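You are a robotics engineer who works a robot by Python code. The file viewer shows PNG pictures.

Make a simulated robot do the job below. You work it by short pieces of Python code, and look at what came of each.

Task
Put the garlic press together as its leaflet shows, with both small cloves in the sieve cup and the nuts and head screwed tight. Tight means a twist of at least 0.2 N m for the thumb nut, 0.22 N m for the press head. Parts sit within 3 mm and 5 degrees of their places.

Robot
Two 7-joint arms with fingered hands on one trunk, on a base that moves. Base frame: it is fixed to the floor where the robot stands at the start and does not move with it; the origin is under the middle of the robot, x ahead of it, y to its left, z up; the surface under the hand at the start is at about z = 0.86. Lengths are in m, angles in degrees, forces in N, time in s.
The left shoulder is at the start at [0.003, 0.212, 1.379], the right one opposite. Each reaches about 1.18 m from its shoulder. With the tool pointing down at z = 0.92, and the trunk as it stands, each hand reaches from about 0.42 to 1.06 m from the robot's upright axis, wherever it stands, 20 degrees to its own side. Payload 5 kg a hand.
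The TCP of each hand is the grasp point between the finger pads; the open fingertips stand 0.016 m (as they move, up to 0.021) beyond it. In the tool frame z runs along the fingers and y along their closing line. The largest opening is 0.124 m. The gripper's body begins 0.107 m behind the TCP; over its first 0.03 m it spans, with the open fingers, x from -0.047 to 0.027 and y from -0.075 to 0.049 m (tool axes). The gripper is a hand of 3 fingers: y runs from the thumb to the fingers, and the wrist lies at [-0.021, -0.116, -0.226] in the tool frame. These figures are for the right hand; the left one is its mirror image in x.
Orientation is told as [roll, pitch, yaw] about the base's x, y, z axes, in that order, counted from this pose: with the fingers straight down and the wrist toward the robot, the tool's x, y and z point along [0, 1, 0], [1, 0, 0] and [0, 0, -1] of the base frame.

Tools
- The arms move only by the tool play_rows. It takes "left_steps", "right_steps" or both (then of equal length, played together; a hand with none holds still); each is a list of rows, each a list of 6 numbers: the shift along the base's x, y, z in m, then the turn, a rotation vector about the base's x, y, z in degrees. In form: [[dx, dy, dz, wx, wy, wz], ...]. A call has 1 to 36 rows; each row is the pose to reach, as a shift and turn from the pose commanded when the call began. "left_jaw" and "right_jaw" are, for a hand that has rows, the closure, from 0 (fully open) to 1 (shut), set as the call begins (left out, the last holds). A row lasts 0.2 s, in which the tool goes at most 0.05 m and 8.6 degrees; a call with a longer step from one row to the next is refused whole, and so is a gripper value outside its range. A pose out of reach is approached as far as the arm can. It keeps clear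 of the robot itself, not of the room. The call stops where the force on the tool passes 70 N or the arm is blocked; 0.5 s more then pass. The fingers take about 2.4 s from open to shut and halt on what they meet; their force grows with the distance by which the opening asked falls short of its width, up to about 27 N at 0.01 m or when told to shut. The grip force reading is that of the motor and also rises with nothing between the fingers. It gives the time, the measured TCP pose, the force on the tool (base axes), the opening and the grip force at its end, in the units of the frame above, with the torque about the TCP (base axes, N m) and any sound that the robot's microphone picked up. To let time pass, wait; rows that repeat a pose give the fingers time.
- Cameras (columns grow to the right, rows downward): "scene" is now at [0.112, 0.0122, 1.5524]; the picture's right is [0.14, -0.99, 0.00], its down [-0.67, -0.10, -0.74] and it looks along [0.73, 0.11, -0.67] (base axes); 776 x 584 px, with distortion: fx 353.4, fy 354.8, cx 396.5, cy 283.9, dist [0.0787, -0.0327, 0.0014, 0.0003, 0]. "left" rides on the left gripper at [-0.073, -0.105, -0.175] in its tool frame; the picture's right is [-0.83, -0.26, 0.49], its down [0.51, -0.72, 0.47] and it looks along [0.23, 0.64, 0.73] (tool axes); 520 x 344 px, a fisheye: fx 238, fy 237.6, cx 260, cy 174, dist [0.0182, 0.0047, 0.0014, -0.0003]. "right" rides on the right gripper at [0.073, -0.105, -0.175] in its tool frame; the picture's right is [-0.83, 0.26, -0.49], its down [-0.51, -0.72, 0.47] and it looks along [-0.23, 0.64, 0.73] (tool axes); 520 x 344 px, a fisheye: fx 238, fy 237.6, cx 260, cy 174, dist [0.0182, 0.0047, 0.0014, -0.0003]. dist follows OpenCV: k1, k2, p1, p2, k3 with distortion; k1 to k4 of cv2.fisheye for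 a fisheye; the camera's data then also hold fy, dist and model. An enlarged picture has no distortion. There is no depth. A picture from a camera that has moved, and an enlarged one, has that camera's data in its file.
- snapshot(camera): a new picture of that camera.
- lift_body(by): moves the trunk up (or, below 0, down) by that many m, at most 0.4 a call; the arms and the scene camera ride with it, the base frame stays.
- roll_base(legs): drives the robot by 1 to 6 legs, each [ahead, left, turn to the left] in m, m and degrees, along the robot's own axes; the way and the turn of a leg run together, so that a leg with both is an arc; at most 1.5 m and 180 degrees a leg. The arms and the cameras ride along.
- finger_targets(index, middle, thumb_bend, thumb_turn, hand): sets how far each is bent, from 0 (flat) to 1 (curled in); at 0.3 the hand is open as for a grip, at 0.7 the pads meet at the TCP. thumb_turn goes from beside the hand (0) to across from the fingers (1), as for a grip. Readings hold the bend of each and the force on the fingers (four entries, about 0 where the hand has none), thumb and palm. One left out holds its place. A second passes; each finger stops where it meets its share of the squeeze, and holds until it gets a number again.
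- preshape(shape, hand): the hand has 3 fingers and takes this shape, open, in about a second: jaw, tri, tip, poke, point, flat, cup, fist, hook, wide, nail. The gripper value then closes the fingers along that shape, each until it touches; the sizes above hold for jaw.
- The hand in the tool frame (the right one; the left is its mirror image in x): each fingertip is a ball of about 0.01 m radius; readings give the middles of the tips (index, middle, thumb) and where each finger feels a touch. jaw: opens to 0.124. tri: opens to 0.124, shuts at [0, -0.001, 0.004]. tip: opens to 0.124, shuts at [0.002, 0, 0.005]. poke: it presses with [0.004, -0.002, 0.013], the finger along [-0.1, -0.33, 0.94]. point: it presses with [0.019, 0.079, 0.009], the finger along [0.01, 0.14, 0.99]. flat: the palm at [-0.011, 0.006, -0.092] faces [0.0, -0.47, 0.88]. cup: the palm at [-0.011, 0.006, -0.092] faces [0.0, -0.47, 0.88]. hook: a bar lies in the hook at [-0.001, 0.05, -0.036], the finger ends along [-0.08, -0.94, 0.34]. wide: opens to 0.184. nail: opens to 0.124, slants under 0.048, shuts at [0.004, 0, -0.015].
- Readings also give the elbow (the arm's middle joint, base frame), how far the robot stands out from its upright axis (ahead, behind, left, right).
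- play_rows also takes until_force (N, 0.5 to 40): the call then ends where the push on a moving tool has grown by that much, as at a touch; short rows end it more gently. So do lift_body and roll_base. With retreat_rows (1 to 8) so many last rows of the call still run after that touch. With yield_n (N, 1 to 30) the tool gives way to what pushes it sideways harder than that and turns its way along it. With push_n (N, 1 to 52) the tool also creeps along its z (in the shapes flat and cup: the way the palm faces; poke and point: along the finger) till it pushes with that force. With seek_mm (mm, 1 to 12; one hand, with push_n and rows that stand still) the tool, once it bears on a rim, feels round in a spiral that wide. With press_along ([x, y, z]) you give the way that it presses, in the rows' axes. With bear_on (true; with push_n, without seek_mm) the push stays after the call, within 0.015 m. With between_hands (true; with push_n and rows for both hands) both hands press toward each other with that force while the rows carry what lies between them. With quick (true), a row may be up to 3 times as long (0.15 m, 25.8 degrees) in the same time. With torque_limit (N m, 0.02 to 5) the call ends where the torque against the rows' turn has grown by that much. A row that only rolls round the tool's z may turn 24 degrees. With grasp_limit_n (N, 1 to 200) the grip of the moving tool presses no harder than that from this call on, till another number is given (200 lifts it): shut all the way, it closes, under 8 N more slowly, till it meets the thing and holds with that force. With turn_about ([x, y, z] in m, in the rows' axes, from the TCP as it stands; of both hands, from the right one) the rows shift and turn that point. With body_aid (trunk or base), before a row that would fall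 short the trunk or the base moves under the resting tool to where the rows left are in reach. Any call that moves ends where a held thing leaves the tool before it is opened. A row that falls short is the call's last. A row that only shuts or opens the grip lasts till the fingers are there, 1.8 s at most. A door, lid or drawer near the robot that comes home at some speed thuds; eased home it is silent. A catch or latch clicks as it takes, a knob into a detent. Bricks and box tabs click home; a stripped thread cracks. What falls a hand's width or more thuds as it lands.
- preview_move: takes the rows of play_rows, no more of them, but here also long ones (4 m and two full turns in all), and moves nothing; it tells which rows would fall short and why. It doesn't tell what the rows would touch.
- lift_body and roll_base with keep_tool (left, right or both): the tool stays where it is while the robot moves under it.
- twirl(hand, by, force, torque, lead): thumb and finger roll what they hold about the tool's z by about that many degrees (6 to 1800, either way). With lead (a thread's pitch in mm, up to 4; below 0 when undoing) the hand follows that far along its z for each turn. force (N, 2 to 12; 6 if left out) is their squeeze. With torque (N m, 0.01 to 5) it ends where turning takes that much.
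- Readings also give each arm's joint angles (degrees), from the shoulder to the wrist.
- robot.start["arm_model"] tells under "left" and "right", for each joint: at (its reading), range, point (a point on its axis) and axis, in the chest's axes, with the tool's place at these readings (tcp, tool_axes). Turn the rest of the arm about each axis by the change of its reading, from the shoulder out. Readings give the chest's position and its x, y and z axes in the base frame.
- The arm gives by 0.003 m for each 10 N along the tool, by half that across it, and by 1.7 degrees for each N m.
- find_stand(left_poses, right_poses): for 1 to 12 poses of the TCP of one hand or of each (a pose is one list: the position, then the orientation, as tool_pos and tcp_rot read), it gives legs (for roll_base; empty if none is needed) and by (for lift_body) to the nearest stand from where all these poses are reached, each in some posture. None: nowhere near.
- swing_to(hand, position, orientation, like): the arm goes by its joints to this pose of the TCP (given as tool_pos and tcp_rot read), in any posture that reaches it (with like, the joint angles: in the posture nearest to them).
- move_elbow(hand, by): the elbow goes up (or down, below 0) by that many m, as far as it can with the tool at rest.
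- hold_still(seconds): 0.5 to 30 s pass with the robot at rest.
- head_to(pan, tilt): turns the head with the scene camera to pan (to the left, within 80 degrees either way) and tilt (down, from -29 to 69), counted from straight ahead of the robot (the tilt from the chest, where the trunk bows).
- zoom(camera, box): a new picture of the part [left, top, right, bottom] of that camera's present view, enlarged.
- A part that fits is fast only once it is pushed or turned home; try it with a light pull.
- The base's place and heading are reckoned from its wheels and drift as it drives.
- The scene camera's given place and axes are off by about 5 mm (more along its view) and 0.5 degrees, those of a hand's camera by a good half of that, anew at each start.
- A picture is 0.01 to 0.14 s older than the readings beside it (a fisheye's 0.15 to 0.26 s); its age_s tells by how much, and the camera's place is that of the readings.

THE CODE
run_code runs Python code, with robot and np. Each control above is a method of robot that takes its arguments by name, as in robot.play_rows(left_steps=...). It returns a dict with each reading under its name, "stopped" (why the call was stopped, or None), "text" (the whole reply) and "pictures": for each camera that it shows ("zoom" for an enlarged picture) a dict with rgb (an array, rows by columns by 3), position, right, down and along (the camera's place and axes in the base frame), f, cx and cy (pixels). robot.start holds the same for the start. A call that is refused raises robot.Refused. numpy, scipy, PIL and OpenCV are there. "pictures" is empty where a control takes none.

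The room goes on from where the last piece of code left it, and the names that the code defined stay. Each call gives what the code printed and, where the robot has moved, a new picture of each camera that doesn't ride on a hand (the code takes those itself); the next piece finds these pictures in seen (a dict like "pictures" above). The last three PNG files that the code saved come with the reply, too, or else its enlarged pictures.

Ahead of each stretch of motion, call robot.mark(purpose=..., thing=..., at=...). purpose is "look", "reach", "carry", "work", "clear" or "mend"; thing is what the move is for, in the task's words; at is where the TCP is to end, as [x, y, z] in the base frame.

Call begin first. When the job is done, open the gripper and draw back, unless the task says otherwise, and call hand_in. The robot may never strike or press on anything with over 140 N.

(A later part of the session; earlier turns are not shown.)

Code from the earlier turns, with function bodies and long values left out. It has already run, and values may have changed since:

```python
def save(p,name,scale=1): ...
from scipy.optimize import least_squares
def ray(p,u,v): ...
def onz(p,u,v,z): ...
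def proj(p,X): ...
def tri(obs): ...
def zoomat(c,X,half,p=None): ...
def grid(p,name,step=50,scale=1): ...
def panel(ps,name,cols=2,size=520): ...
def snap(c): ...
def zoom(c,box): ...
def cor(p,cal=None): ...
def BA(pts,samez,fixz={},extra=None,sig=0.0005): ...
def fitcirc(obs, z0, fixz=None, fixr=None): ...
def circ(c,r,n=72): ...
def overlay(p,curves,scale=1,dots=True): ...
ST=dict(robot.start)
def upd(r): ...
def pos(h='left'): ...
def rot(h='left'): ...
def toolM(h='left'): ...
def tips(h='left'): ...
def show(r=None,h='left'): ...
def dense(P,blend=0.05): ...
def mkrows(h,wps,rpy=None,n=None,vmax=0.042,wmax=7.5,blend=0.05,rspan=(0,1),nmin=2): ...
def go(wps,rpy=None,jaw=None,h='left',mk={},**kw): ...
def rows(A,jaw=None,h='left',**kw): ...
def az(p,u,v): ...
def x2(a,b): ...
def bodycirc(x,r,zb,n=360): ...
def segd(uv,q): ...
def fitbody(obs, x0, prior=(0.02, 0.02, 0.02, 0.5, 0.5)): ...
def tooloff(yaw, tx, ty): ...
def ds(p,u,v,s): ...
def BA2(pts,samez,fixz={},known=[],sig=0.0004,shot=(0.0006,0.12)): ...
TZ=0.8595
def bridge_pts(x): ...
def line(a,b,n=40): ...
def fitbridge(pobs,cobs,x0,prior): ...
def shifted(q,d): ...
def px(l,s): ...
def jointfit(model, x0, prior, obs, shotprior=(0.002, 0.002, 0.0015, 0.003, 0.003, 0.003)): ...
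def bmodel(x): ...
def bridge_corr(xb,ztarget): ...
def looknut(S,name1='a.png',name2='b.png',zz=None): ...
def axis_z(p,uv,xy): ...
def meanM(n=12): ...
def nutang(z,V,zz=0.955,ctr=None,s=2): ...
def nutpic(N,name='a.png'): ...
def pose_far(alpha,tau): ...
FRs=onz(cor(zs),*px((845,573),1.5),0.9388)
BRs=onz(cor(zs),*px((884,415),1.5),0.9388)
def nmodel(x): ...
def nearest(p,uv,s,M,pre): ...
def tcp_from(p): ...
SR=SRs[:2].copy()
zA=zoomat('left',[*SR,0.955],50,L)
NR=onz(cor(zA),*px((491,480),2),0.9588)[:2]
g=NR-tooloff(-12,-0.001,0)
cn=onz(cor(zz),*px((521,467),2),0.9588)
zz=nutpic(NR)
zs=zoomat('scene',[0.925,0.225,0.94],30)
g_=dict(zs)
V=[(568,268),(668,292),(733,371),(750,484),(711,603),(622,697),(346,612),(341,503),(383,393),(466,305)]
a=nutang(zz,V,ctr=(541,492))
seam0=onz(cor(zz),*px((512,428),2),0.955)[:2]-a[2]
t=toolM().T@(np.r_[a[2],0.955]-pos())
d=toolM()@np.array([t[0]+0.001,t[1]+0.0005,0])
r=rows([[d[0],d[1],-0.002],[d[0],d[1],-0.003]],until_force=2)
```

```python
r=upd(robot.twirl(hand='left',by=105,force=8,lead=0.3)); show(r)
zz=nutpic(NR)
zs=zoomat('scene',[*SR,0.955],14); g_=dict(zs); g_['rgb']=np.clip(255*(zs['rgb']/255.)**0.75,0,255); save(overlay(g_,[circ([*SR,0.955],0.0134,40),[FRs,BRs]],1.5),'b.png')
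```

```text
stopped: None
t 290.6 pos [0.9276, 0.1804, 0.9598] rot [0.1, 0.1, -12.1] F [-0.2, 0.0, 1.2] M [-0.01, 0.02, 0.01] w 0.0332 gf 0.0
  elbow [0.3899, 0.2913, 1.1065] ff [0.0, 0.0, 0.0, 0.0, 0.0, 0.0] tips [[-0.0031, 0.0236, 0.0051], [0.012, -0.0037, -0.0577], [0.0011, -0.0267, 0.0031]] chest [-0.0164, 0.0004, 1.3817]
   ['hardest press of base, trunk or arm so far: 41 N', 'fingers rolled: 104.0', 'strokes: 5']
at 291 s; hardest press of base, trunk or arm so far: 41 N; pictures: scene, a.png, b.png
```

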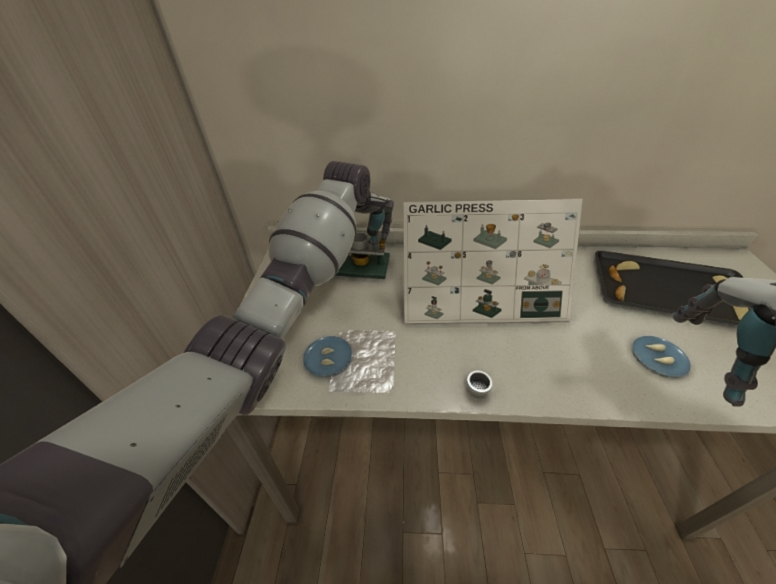

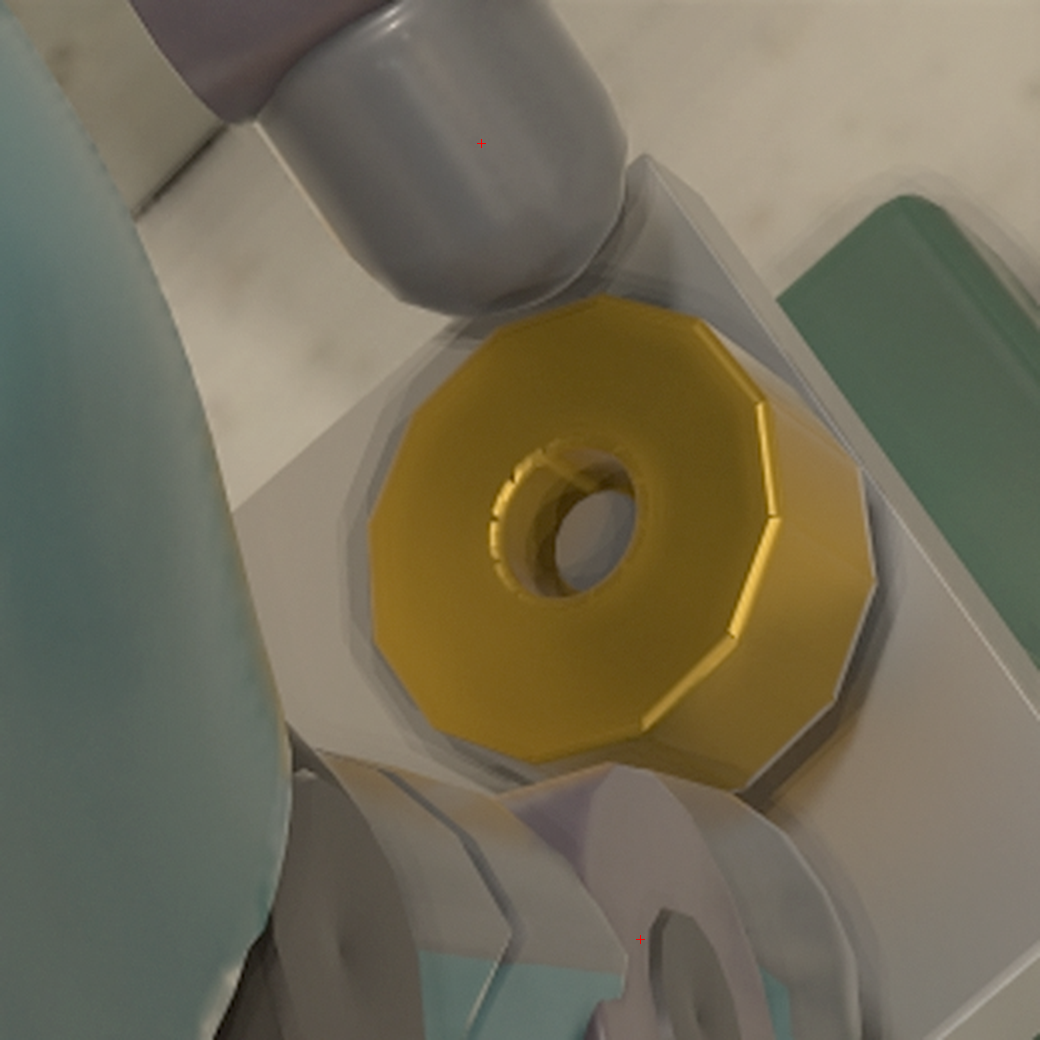

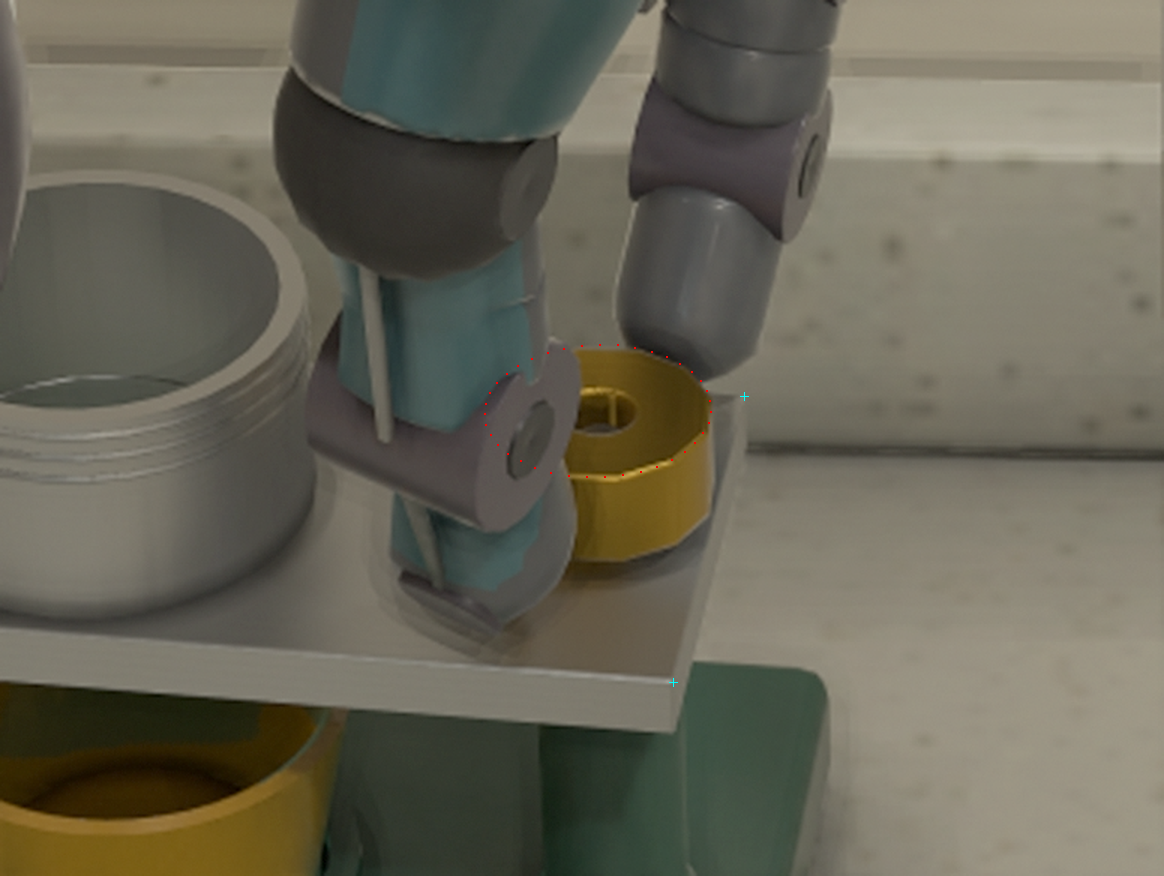

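```python
NR=onz(cor(zz),*px((569,520),2),0.955)[:2]; print(NR)
g=NR-tooloff(3,0.0004,0.0005)
r=go([[pos()[0],pos()[1],0.968],[g[0],g[1],0.973]],[0,0,3],mk=dict(n=4,rspan=(0.2,1),blend=0.003))
if r['stopped'] is None:
    r=upd(robot.preshape(shape='tri',hand='left')); show(r)
    r=rows([[0,0,-0.0008*k] for k in range(1,9)],jaw=0.68)
zz=nutpic(NR)
```

```text
[0.9253 0.1795]
stopped: None
t 292.1 pos [0.927, 0.1802, 0.974] rot [0.0, -0.1, 3.1] F [0.8, -0.2, -0.3] M [0.01, 0.0, -0.01] w 0.031 gf 0.1
  elbow [0.3867, 0.2775, 1.0956] ff [0.0, 0.0, 0.0, 0.0, 0.0, 0.0] tips [[-0.0019, 0.0251, 0.0048], [0.0128, -0.0037, -0.0573], [0.0, -0.0267, 0.0037]] chest [-0.0165, 0.0004, 1.3818]
   ["left joints allow a turn about the tool's z of: [70.0, -80.0]", 'hardest press of base, trunk or arm so far: 41 N']
stopped: None
t 293.0 pos [0.9271, 0.18, 0.9739] rot [0.1, -0.1, 3.1] F [-0.7, -0.2, -0.5] M [0.03, 0.0, 0.01] w 0.1159 gf 0.0
  elbow [0.3867, 0.2775, 1.0956] ff [0.0, 0.0, 0.0, 0.1, 0.1, 0.0] tips [[-0.0108, 0.0693, 0.0045], [0.0129, 0.068, 0.0046], [-0.0004, -0.071, 0.0019]] chest [-0.0164, 0.0004, 1.3817]
   ['hardest press of base, trunk or arm so far: 41 N']
stopped: None
t 296.5 pos [0.9257, 0.1802, 0.9666] rot [0.1, -0.1, 3.1] F [1.2, 0.1, -0.7] M [0.0, 0.0, -0.01] w 0.0388 gf 0.1
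  elbow [0.3816, 0.2779, 1.0982] ff [0.0, 0.1, 0.0, 0.1, 0.0, 0.1] tips [[-0.0124, 0.029, 0.0048], [0.0109, 0.0304, 0.0051], [0.0008, -0.0297, 0.004]] chest [-0.0164, 0.0004, 1.3817]
   ["left joints allow a turn about the tool's z of: [70.0, -80.0]", 'hardest press of base, trunk or arm so far: 41 N']
at 296 s; hardest press of base, trunk or arm so far: 41 N; pictures: scene, a.png
```

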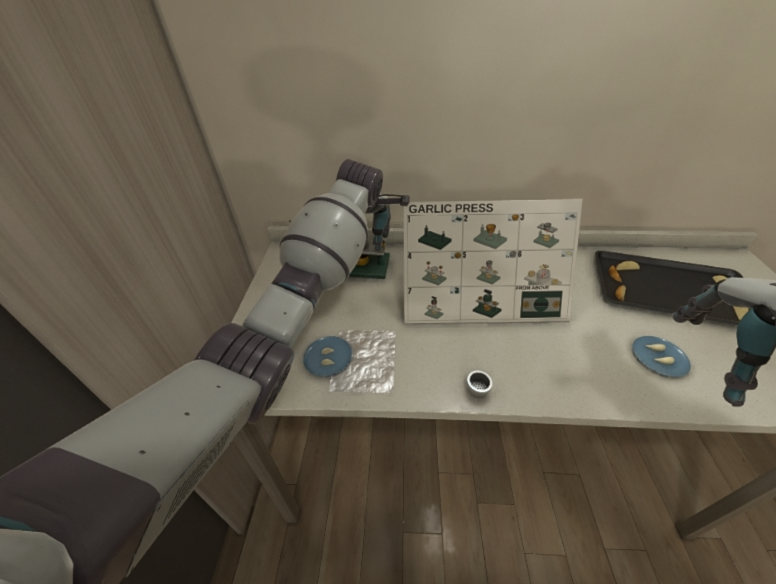

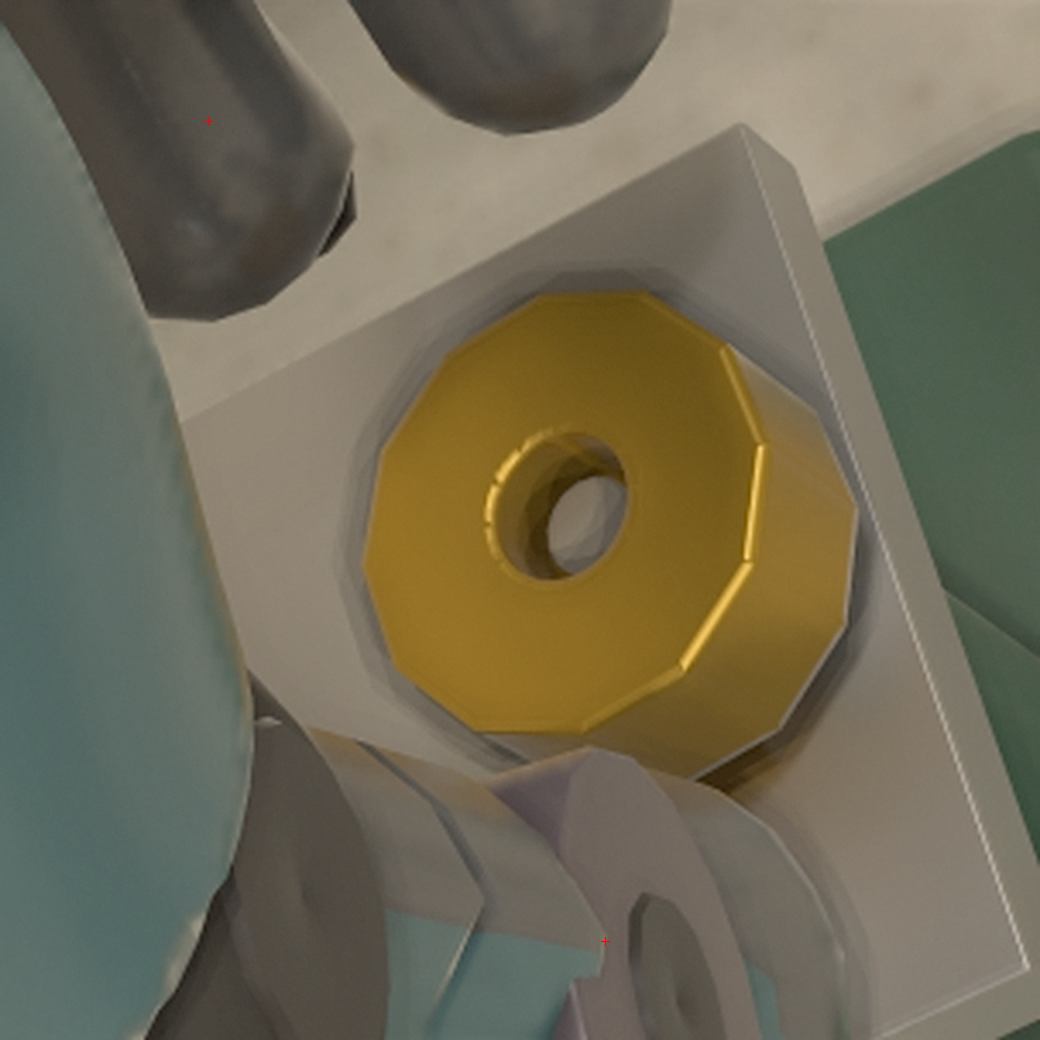

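```python
V=[(541,294),(645,292),(728,346),(766,445),(751,562),(685,668),(582,731),(476,729),(394,668),(363,566),(384,453),(449,353)]
a=nutang(zz,V,ctr=(561,505)); print(a[0].mean(),a[2]); angR0=a[0].mean()
t=toolM().T@(np.r_[a[2],0.955]-pos()); print(t)
d=toolM()@np.array([t[0]-0.0002,t[1]-0.0003,0]); d[2]=0
dz=pos()[2]-0.9578
r=rows([[d[0],d[1],-dz*f] for f in (0.35,0.7,0.92,1)],until_force=2)
if r['stopped'] is None and 0.9566<pos()[2]<0.9586:
    r=rows([[0,0,0]]*7,jaw=1.0,grasp_limit_n=27); print(r.get('left_touch'),r.get('left_mean force'))
zz=nutpic(NR)
```

```text
20.425 [0.9241 0.1789]
[-0.0013 -0.0017  0.0116]
stopped: None
t 297.5 pos [0.9235, 0.1767, 0.9597] rot [0.1, -0.1, 3.1] F [0.1, 0.2, 0.1] M [0.02, -0.03, -0.01] w 0.0389 gf 0.0
  elbow [0.3808, 0.2778, 1.0914] ff [0.0, 0.0, 0.0, 0.0, 0.0, 0.0] tips [[-0.0124, 0.029, 0.0048], [0.0109, 0.0304, 0.0051], [0.0008, -0.0297, 0.004]] chest [-0.0164, 0.0004, 1.3817]
   ["left joints allow a turn about the tool's z of: [70.0, -80.0]", 'hardest press of base, trunk or arm so far: 41 N']
at 298 s; hardest press of base, trunk or arm so far: 41 N; pictures: scene, a.png
```

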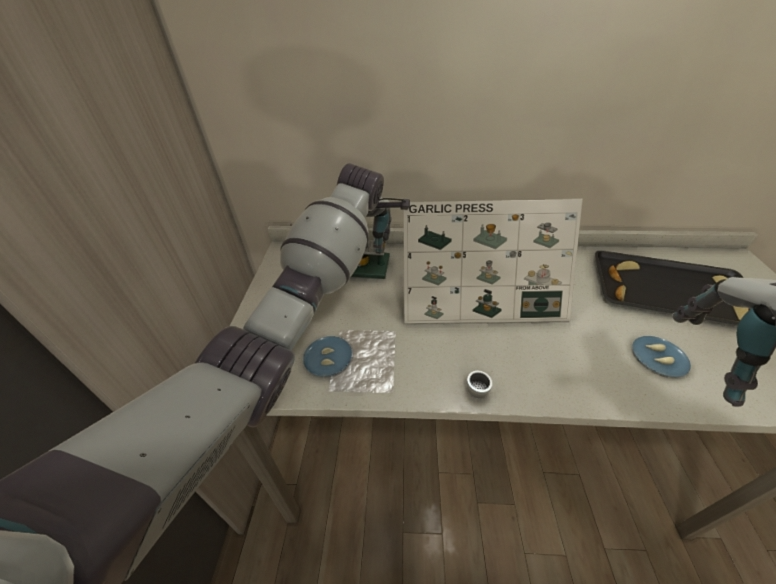

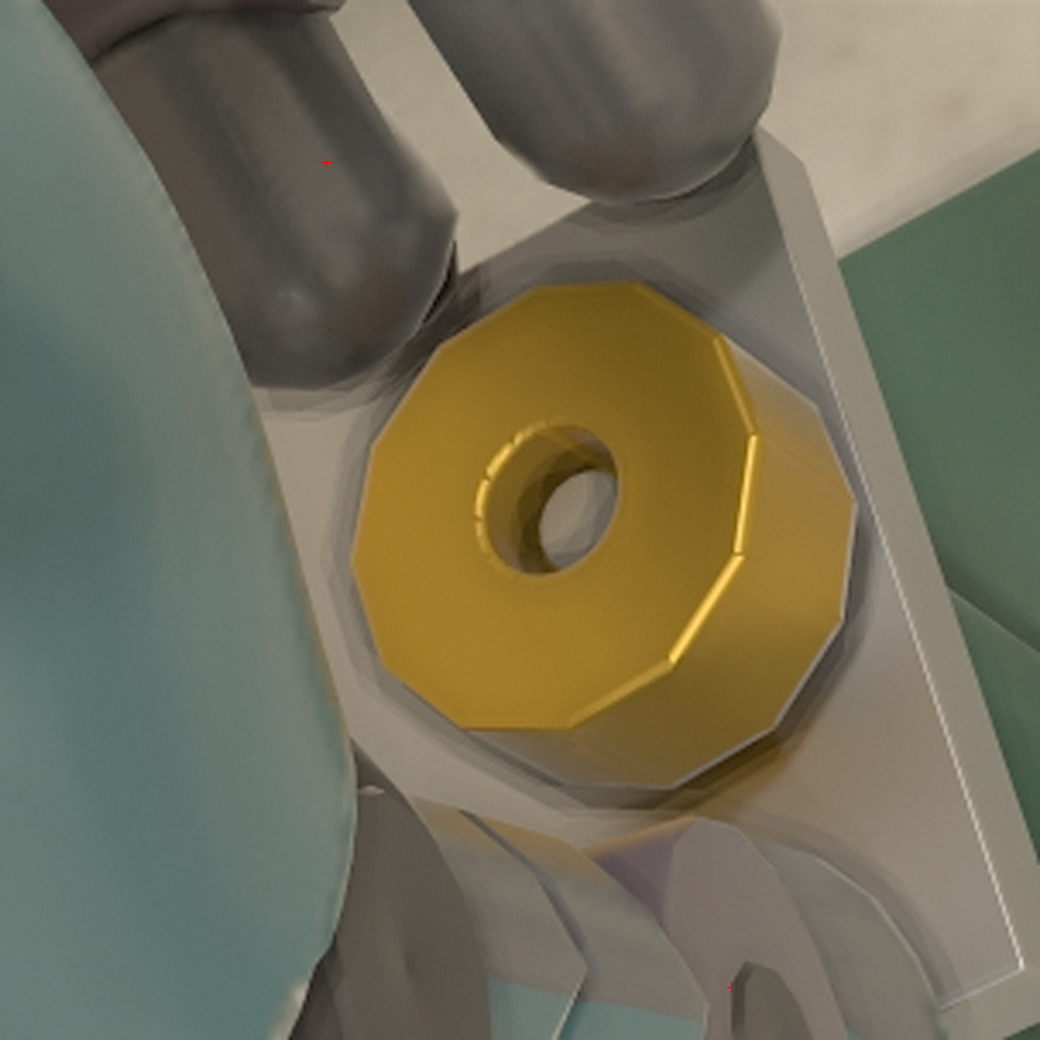

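```python
tp_,te_=tcp_from(zz); print(tp_,te_)
V=[(533,286),(637,282),(721,335),(756,433),(741,553),(673,662),(570,726),(464,727),(383,667),(353,563),(372,447),(441,346)]
a=nutang(zz,V,ctr=(550,498)); print(a[0].mean(),a[1].mean(),a[2]); t=toolM().T@(np.r_[a[2],0.955]-tp_); print(t)
```

```text
[0.9203 0.1785 0.958 ] [ 0.1211 -0.1452  3.1416]
20.8 0.013375 [0.9247 0.1797]
[0.0009 0.0044 0.003 ]
at 298 s; hardest press of base, trunk or arm so far: 41 N; pictures: none, as the robot has not moved
```

```python
r=rows([[0.002,0.0005,0],[0.003,0.0008,0]]+[[0.003,0.0008,0]]*8,jaw=1.0,grasp_limit_n=27); print(r.get('left_touch'),r.get('left_mean force'))
zz=nutpic(NR); print(tcp_from(zz))
```

```text
stopped: None
t 300.0 pos [0.9266, 0.1792, 0.9579] rot [0.1, -0.2, 3.2] F [-2.1, 0.3, 0.0] M [-0.01, 0.0, 0.04] w 0.0163 gf 27.4
  elbow [0.3833, 0.2781, 1.0933] ff [12.0, 11.5, 0.1, 0.1, 22.6, 0.0] tips [[-0.0114, 0.0152, 0.005], [0.0127, 0.0144, 0.0043], [-0.0004, -0.0197, 0.0019]] chest [-0.0163, 0.0005, 1.3817]
   ["left joints allow a turn about the tool's z of: [70.0, -80.0]", 'hardest press of base, trunk or arm so far: 41 N']
[[-0.0079, 0.0096, 0.0043], [0.0072, 0.0104, 0.0037], [0.0008, -0.0126, 0.0035]] [0.02, 0.12, 0.31]
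(array([0.9253, 0.1786, 0.9584]), array([ 0.1463, -0.2305,  3.2161]))
at 300 s; hardest press of base, trunk or arm so far: 41 N; pictures: scene, a.png
```

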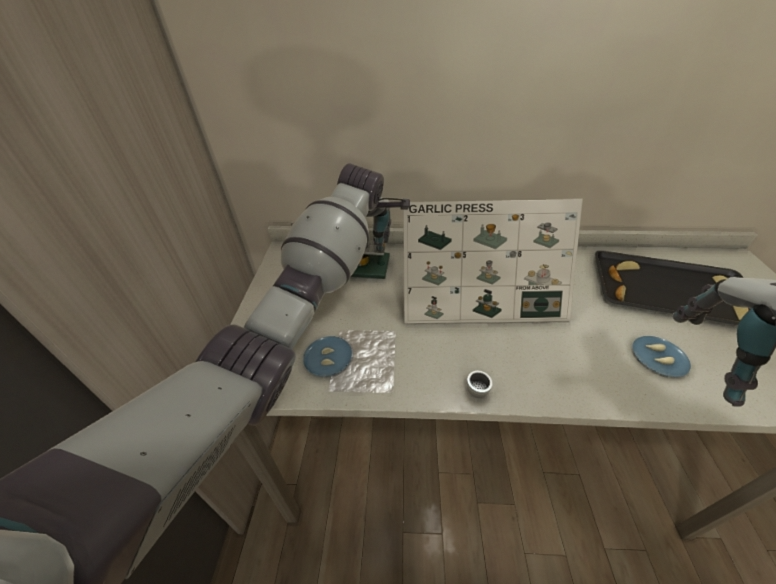

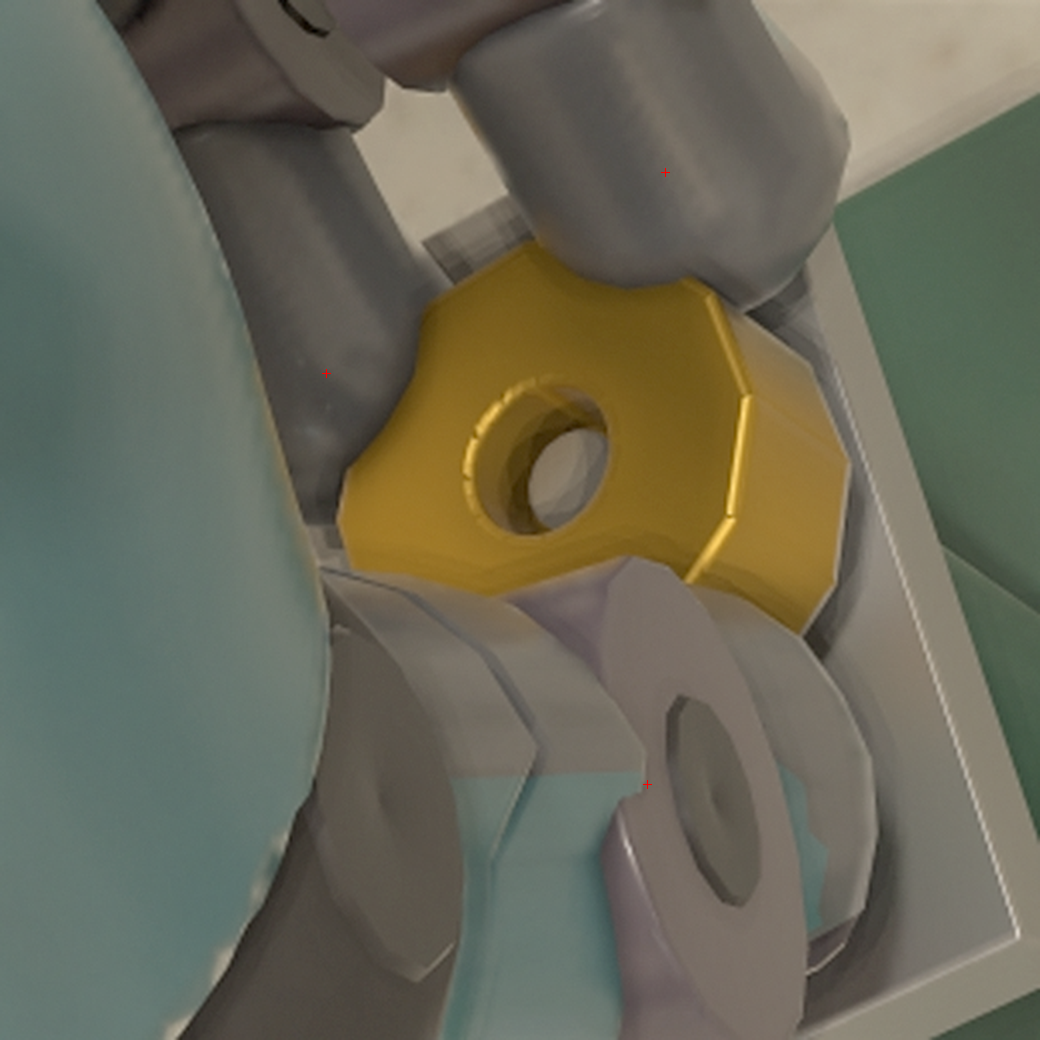

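```python
tot=0
for step in (12,8,6,6,5):
    n=int(np.ceil(step/2)); r=rows([[0,0,0,0,0,-step*k/n] for k in range(1,n+1)],torque_limit=max(0.1,0.33-ST['left_moment'][2])); print(r.get('left_touch')); tot+=step
    if r['stopped'] or ST['left_moment'][2]>0.29 or np.linalg.norm(ST['left_contact_force'])>7: break
zz=nutpic(NR)
zs=zoomat('scene',[0.925,0.225,0.94],30); g_=dict(zs); g_['rgb']=np.clip(255*(zs['rgb']/255.)**0.75,0,255); save(overlay(g_,[circ([*SR,0.955],0.0134,40),[FRs,BRs]],1.5),'b.png')
```

```text
stopped: None
t 301.9 pos [0.9263, 0.1791, 0.9575] rot [0.2, -0.1, -8.4] F [-1.8, 0.8, 0.2] M [0.08, 0.02, 0.16] w 0.016 gf 27.3
  elbow [0.3852, 0.2917, 1.0989] ff [12.1, 14.7, 0.0, 0.0, 24.5, 0.1] tips [[-0.0131, 0.0148, 0.0041], [0.0127, 0.0144, 0.0043], [-0.001, -0.0199, 0.0029]] chest [-0.0163, 0.0008, 1.3817]
   ["left joints allow a turn about the tool's z of: [50.0, -90.0]", 'hardest press of base, trunk or arm so far: 41 N']
[[-0.0098, 0.01, 0.0037], [0.0066, 0.0114, 0.0056], [0.0005, -0.0135, 0.0026]]
stopped: None
t 303.1 pos [0.9263, 0.1789, 0.9575] rot [0.1, -0.1, -16.4] F [-1.6, 0.2, 0.0] M [-0.01, 0.0, 0.24] w 0.0162 gf 27.3
  elbow [0.3895, 0.2979, 1.1069] ff [12.4, 15.6, 0.1, 0.0, 26.2, 0.1] tips [[-0.0131, 0.0148, 0.0041], [0.0127, 0.0144, 0.0043], [-0.001, -0.0199, 0.0029]] chest [-0.0163, 0.0004, 1.3817]
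   ["left joints allow a turn about the tool's z of: [50.0, -100.0]", 'hardest press of base, trunk or arm so far: 41 N']
[[-0.0092, 0.0101, 0.0047], [0.0071, 0.0114, 0.0042], [0.0004, -0.0128, 0.0026]]
stopped: None
t 303.9 pos [0.9264, 0.1789, 0.9575] rot [0.0, -0.2, -22.1] F [-2.3, 1.3, 0.7] M [0.02, -0.06, 0.26] w 0.0166 gf 26.6
  elbow [0.3933, 0.2988, 1.113] ff [11.8, 16.0, 0.0, 0.1, 25.8, 0.0] tips [[-0.0131, 0.0148, 0.0041], [0.0127, 0.0144, 0.0043], [-0.001, -0.0199, 0.0029]] chest [-0.0163, 0.0007, 1.3817]
   ["left joints allow a turn about the tool's z of: [40.0, -100.0]", 'hardest press of base, trunk or arm so far: 41 N']
[[-0.0082, 0.0107, 0.004], [0.0076, 0.0113, 0.0036], [-0.0001, -0.0137, 0.0031]]
stopped: None
t 305.0 pos [0.9266, 0.1786, 0.9574] rot [0.1, -0.3, -28.4] F [-3.4, 1.9, 0.3] M [0.01, -0.07, 0.35] w 0.0166 gf 27.1
  elbow [0.3989, 0.3011, 1.1164] ff [11.1, 16.4, 0.0, 0.1, 26.0, 0.0] tips [[-0.0131, 0.0148, 0.0041], [0.0127, 0.0144, 0.0043], [-0.0011, -0.0206, 0.0036]] chest [-0.0163, 0.0007, 1.3817]
   ["left joints allow a turn about the tool's z of: [30.0, -110.0]", 'hardest press of base, trunk or arm so far: 41 N']
[[-0.0094, 0.009, 0.0035], [0.0077, 0.0119, 0.0037], [0.0012, -0.0127, 0.003]]
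at 305 s; hardest press of base, trunk or arm so far: 41 N; pictures: scene, a.png, b.png
```

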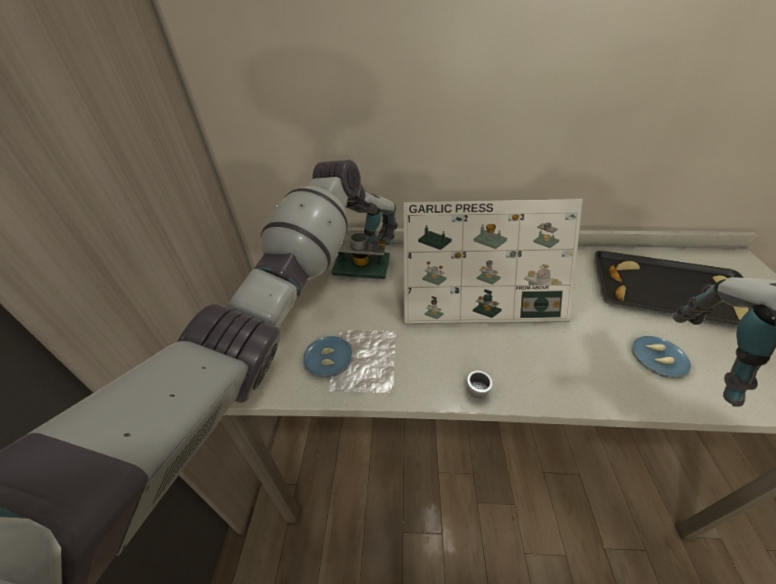

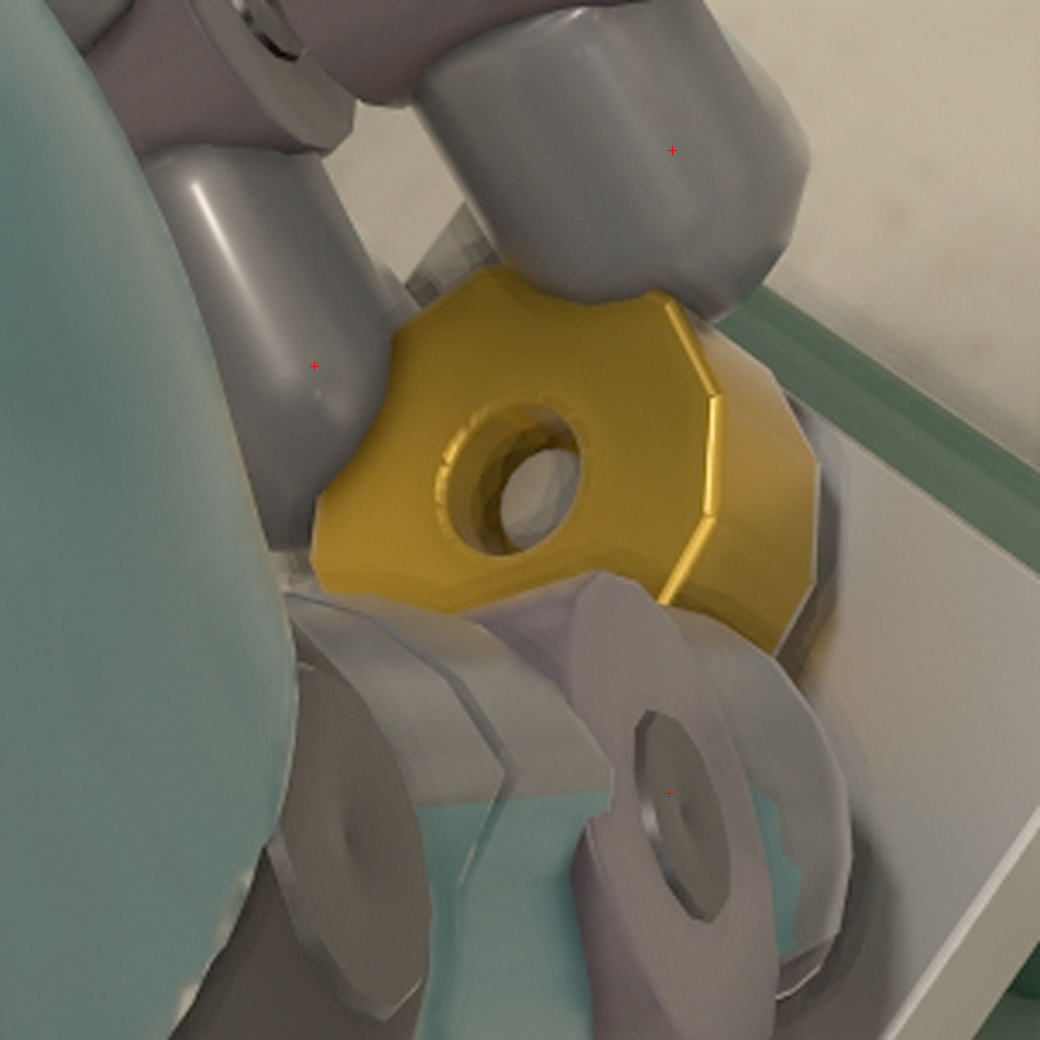

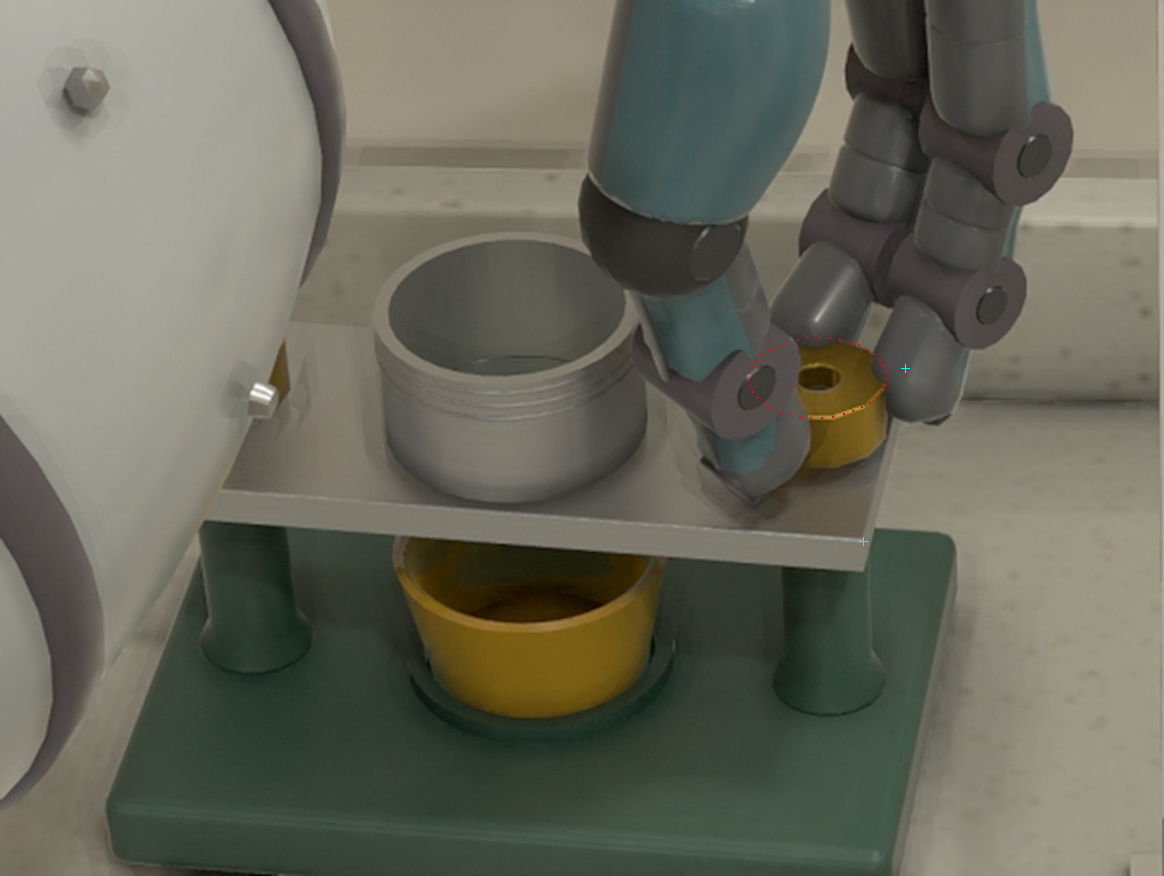

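```python
robot.mark(purpose='clear',thing='thumb nut',at=[0.926,0.18,1.0])
r=rows([[0,0,0.0003,0,0,2],[0,0,0.0006,0,0,5],[0,0,0.001,0,0,6]],jaw=0.68)
CUP=np.array([0.5538,-0.1012]); gC=CUP-tooloff(-10,0.0003,-0.001)
if ST['left_grip_width']>0.032:
    robot.mark(purpose='reach',thing='sieve cup',at=[*gC,0.8915])
    p=pos()
    r=go([[p[0],p[1],1.01]],None,mk=dict(vmax=0.025))
    if r['stopped'] is None:
        r=go([[0.72,0.19,1.025],[0.585,0.0,1.0],[gC[0],gC[1],0.975],[gC[0],gC[1],0.925]],[0,0,-10],jaw=0.39,mk=dict(vmax=0.045,blend=0.07))
L=snap('left'); print(tcp_from(L)); z=zoomat('left',[*CUP,0.88],50,L); save(overlay(z,[circ([*CUP,0.890],0.026,60),circ([*CUP,0.8595],0.0222,60),tips()],2),'a.png')
zs=zoomat('scene',[0.925,0.235,0.93],30); g_=dict(zs); g_['rgb']=np.clip(255*(zs['rgb']/255.)**0.75,0,255); save(g_,'b.png',1.5)
```

```text
stopped: None
t 306.1 pos [0.9264, 0.178, 0.9595] rot [-0.1, -0.3, -22.9] F [0.3, 0.5, -0.5] M [-0.02, -0.03, -0.01] w 0.0347 gf 0.1
  elbow [0.3952, 0.2989, 1.1148] ff [0.0, 0.0, 0.1, 0.0, 0.1, 0.0] tips [[-0.0141, 0.0264, 0.0041], [0.0129, 0.0285, 0.0037], [0.0002, -0.031, 0.0041]] chest [-0.0166, 0.0003, 1.3818]
   ["left joints allow a turn about the tool's z of: [40.0, -100.0]", 'hardest press of base, trunk or arm so far: 41 N']
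stopped: None
t 307.1 pos [0.9259, 0.1783, 1.0085] rot [0.0, -0.3, -22.9] F [0.1, -0.3, 0.7] M [-0.01, 0.01, 0.0] w 0.0395 gf 0.0
  elbow [0.4015, 0.3054, 1.1275] ff [0.0, 0.0, 0.0, 0.0, 0.0, 0.0] tips [[-0.013, 0.0286, 0.0046], [0.0124, 0.0289, 0.0035], [0.0001, -0.0306, 0.0029]] chest [-0.0167, 0.0004, 1.3818]
   ["left joints allow a turn about the tool's z of: [40.0, -110.0]", 'hardest press of base, trunk or arm so far: 41 N']
stopped: None
t 311.0 pos [0.5549, -0.101, 0.9255] rot [-0.2, 0.1, -10.1] F [-0.5, -0.4, -0.1] M [-0.03, -0.03, -0.02] w 0.0737 gf 0.0
  elbow [0.2422, 0.2912, 0.9741] ff [0.1, 0.1, 0.1, 0.0, 0.0, 0.0] tips [[-0.012, 0.0469, 0.0056], [0.0127, 0.0477, 0.0041], [-0.0005, -0.0488, 0.0042]] chest [-0.0168, 0.0005, 1.3821]
   ["left joints allow a turn about the tool's z of: [240.0, -70.0]", 'hardest press of base, trunk or arm so far: 41 N']
(array([ 0.5529, -0.1004,  0.9249]), array([ -0.0922,   0.2109, -10.2212]))
at 311 s; hardest press of base, trunk or arm so far: 41 N; pictures: scene, a.png, b.png
```

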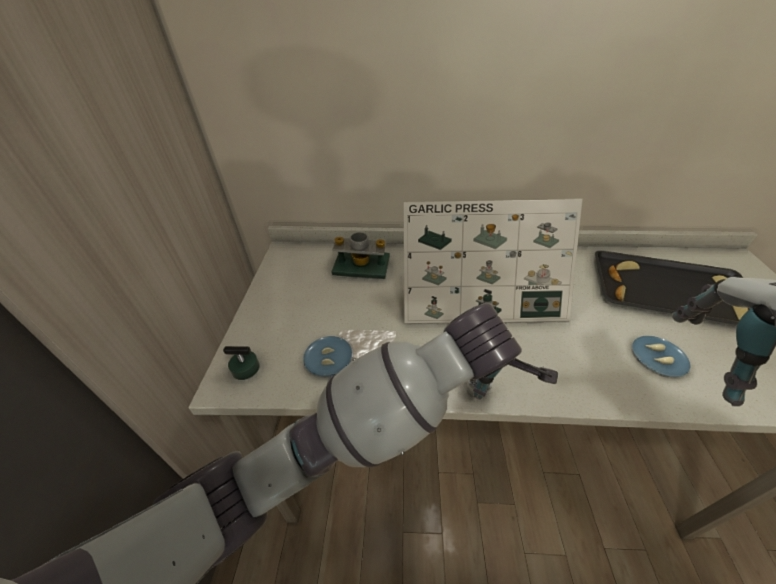

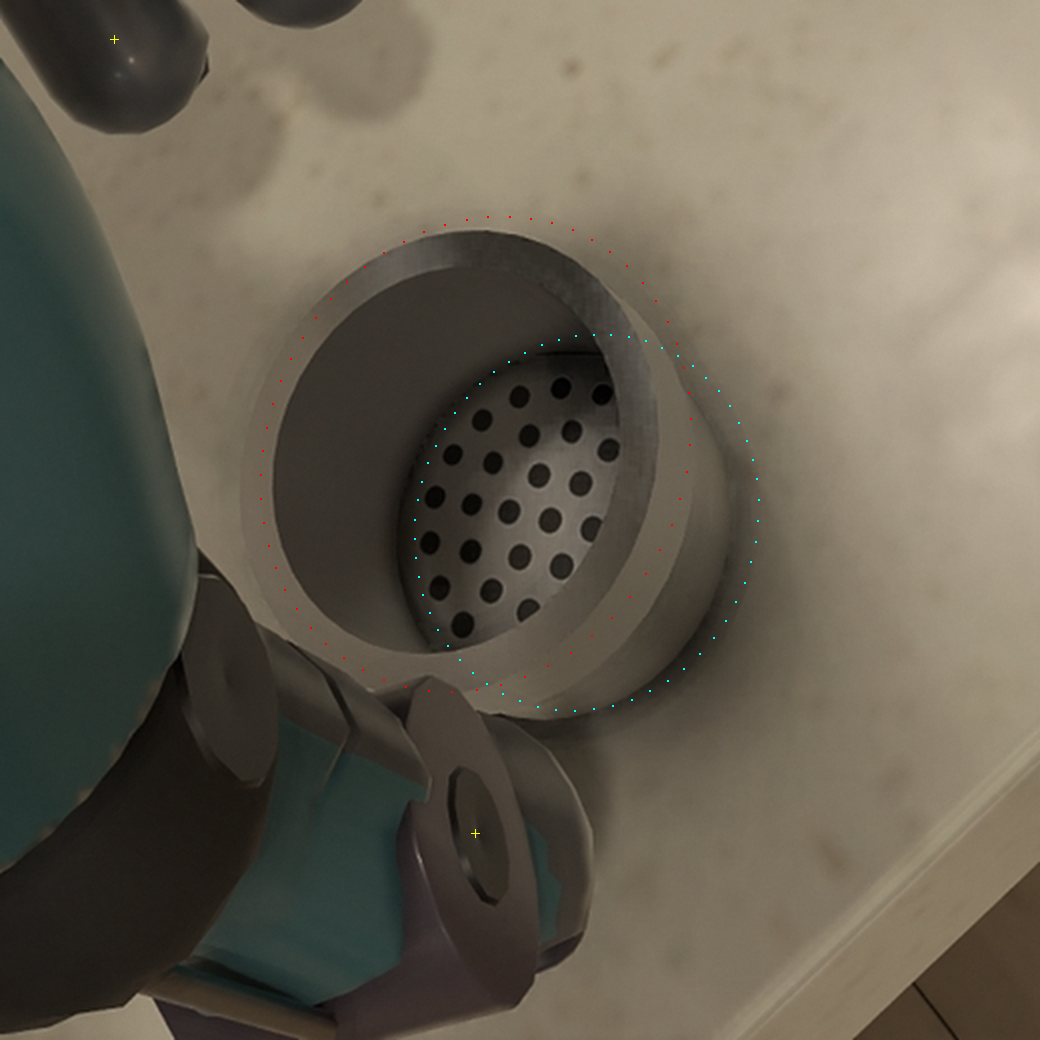

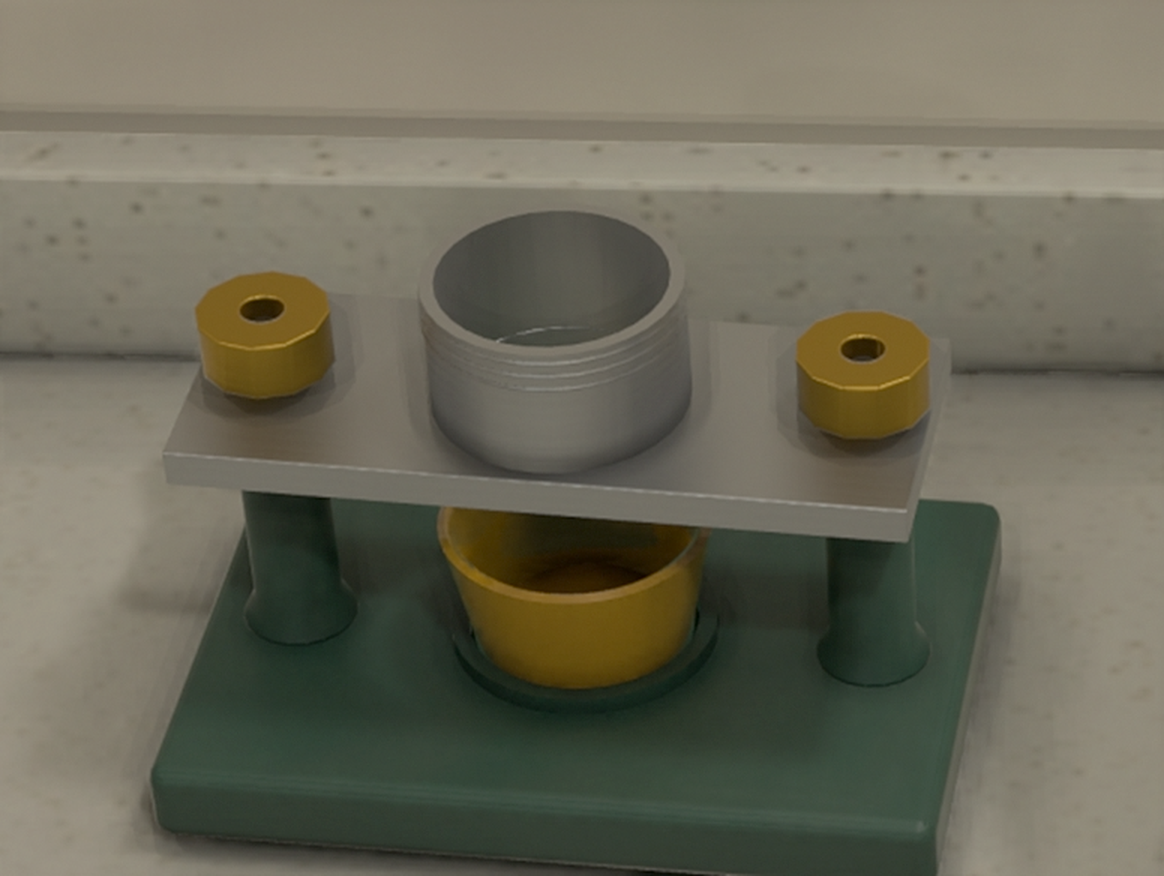

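```python
zc=z
O=[(241,480),(265,370),(330,285),(400,245),(480,231),(560,247),(620,300),(650,380),(657,450),(635,550),(580,630)]
I=[(272,480),(300,370),(380,290),(480,267),(560,292),(605,350),(620,440),(595,540),(530,620),(440,653),(340,620),(290,555)]
RL=[(692,420),(690,500),(660,590),(600,665),(530,705)]; BT=[(729,520),(715,600),(670,675),(600,712)]
def cres(x):
    cx,cy,zt,ro,ri,hr,rb=x; q=cor(zc); out=[]
    for l,r_,z_ in ((O,ro,zt),(I,ri,zt),(RL,ro,zt-hr),(BT,rb,TZ)):
        uv=proj(q,circ([cx,cy,z_],r_,360)); out+=[segd(uv,a) for a in px(l,2)]
    return np.r_[out,(zt-0.890)/0.001,(rb-0.0222)/0.0005]
s=least_squares(cres,[*CUP,0.89,0.026,0.021,0.008,0.0222],x_scale=0.001); print(s.x,np.std(s.fun)); cupx=s.x
bS=fitcirc([(zs,px([(419,291),(452,233),(555,204),(650,225),(685,277),(650,330),(555,355),(452,337)],1.5))],0.968,fixz=0.968,fixr=0.0262); print(bS)
print('nuts',onz(cor(zs),*px((261.5,308),1.5),0.955),onz(cor(zs),*px((863,348),1.5),0.955))
```

```text
[ 0.5548 -0.0983  0.8901  0.0257  0.0213  0.0097  0.0223] 1.2658915707729117
(array([0.9231, 0.2384, 0.968 , 0.0262]), 0.00031751132082185625)
nuts [0.9231 0.2984 0.955 ] [0.927  0.1777 0.955 ]
at 311 s; hardest press of base, trunk or arm so far: 41 N; pictures: none, as the robot has not moved
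```

```python
CUP=cupx[:2].copy(); gC=CUP-tooloff(-10,0.0002,0.0005)
ST['left_tool_pos']=((pos()+tcp_from(L)[0])/2).tolist()
r=go([[gC[0],gC[1],0.91],[gC[0],gC[1],0.8905]],[0,0,-10],mk=dict(vmax=0.012,blend=0.005))
L=snap('left'); tp_=tcp_from(L)[0]; print(tp_)
dz=0.8905-(tp_[2]+pos()[2])/2; dz=dz if abs(dz)>0.001 else 0
r=rows([[0,0,dz]]*9,jaw=1.0,grasp_limit_n=11); print(r.get('left_touch'))
L=snap('left'); print(tcp_from(L)); z=zoomat('left',[*CUP,0.88],55,L); save(overlay(z,[circ([*CUP,0.890],0.0257,60),circ([*CUP,0.8595],0.0223,60),tips()],2),'a.png')
```

```text
stopped: None
t 312.1 pos [0.5566, -0.0985, 0.8918] rot [-0.1, 0.2, -9.7] F [1.0, -0.4, -0.4] M [0.01, -0.02, 0.0] w 0.0737 gf 0.0
  elbow [0.2309, 0.2945, 0.963] ff [0.0, 0.0, 0.0, 0.0, 0.0, 0.0] tips [[-0.012, 0.0469, 0.0056], [0.0127, 0.0477, 0.0041], [-0.0005, -0.0488, 0.0042]] chest [-0.0165, 0.0004, 1.3818]
   ["left joints allow a turn about the tool's z of: [240.0, -80.0]", 'hardest press of base, trunk or arm so far: 41 N']
[ 0.5544 -0.0982  0.8915]
stopped: None
t 314.4 pos [0.5566, -0.0981, 0.891] rot [-0.1, 0.2, -9.7] F [-0.1, -0.3, -0.9] M [-0.02, 0.03, -0.02] w 0.0406 gf 10.8
  elbow [0.2262, 0.2959, 0.9651] ff [6.6, 4.8, 0.0, 0.0, 10.8, 0.0] tips [[-0.0114, 0.0302, 0.005], [0.0126, 0.0283, 0.0051], [-0.0005, -0.0337, 0.0042]] chest [-0.0165, 0.0004, 1.3818]
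   ["left joints allow a turn about the tool's z of: [240.0, -80.0]", 'hardest press of base, trunk or arm so far: 41 N']
[[-0.0106, 0.0225, 0.0052], [0.0093, 0.0226, 0.0044], [0.0005, -0.0258, 0.0035]]
(array([ 0.5536, -0.0987,  0.8908]), array([-0.1631,  0.1753, -9.7109]))
at 314 s; hardest press of base, trunk or arm so far: 41 N; pictures: scene, a.png
```

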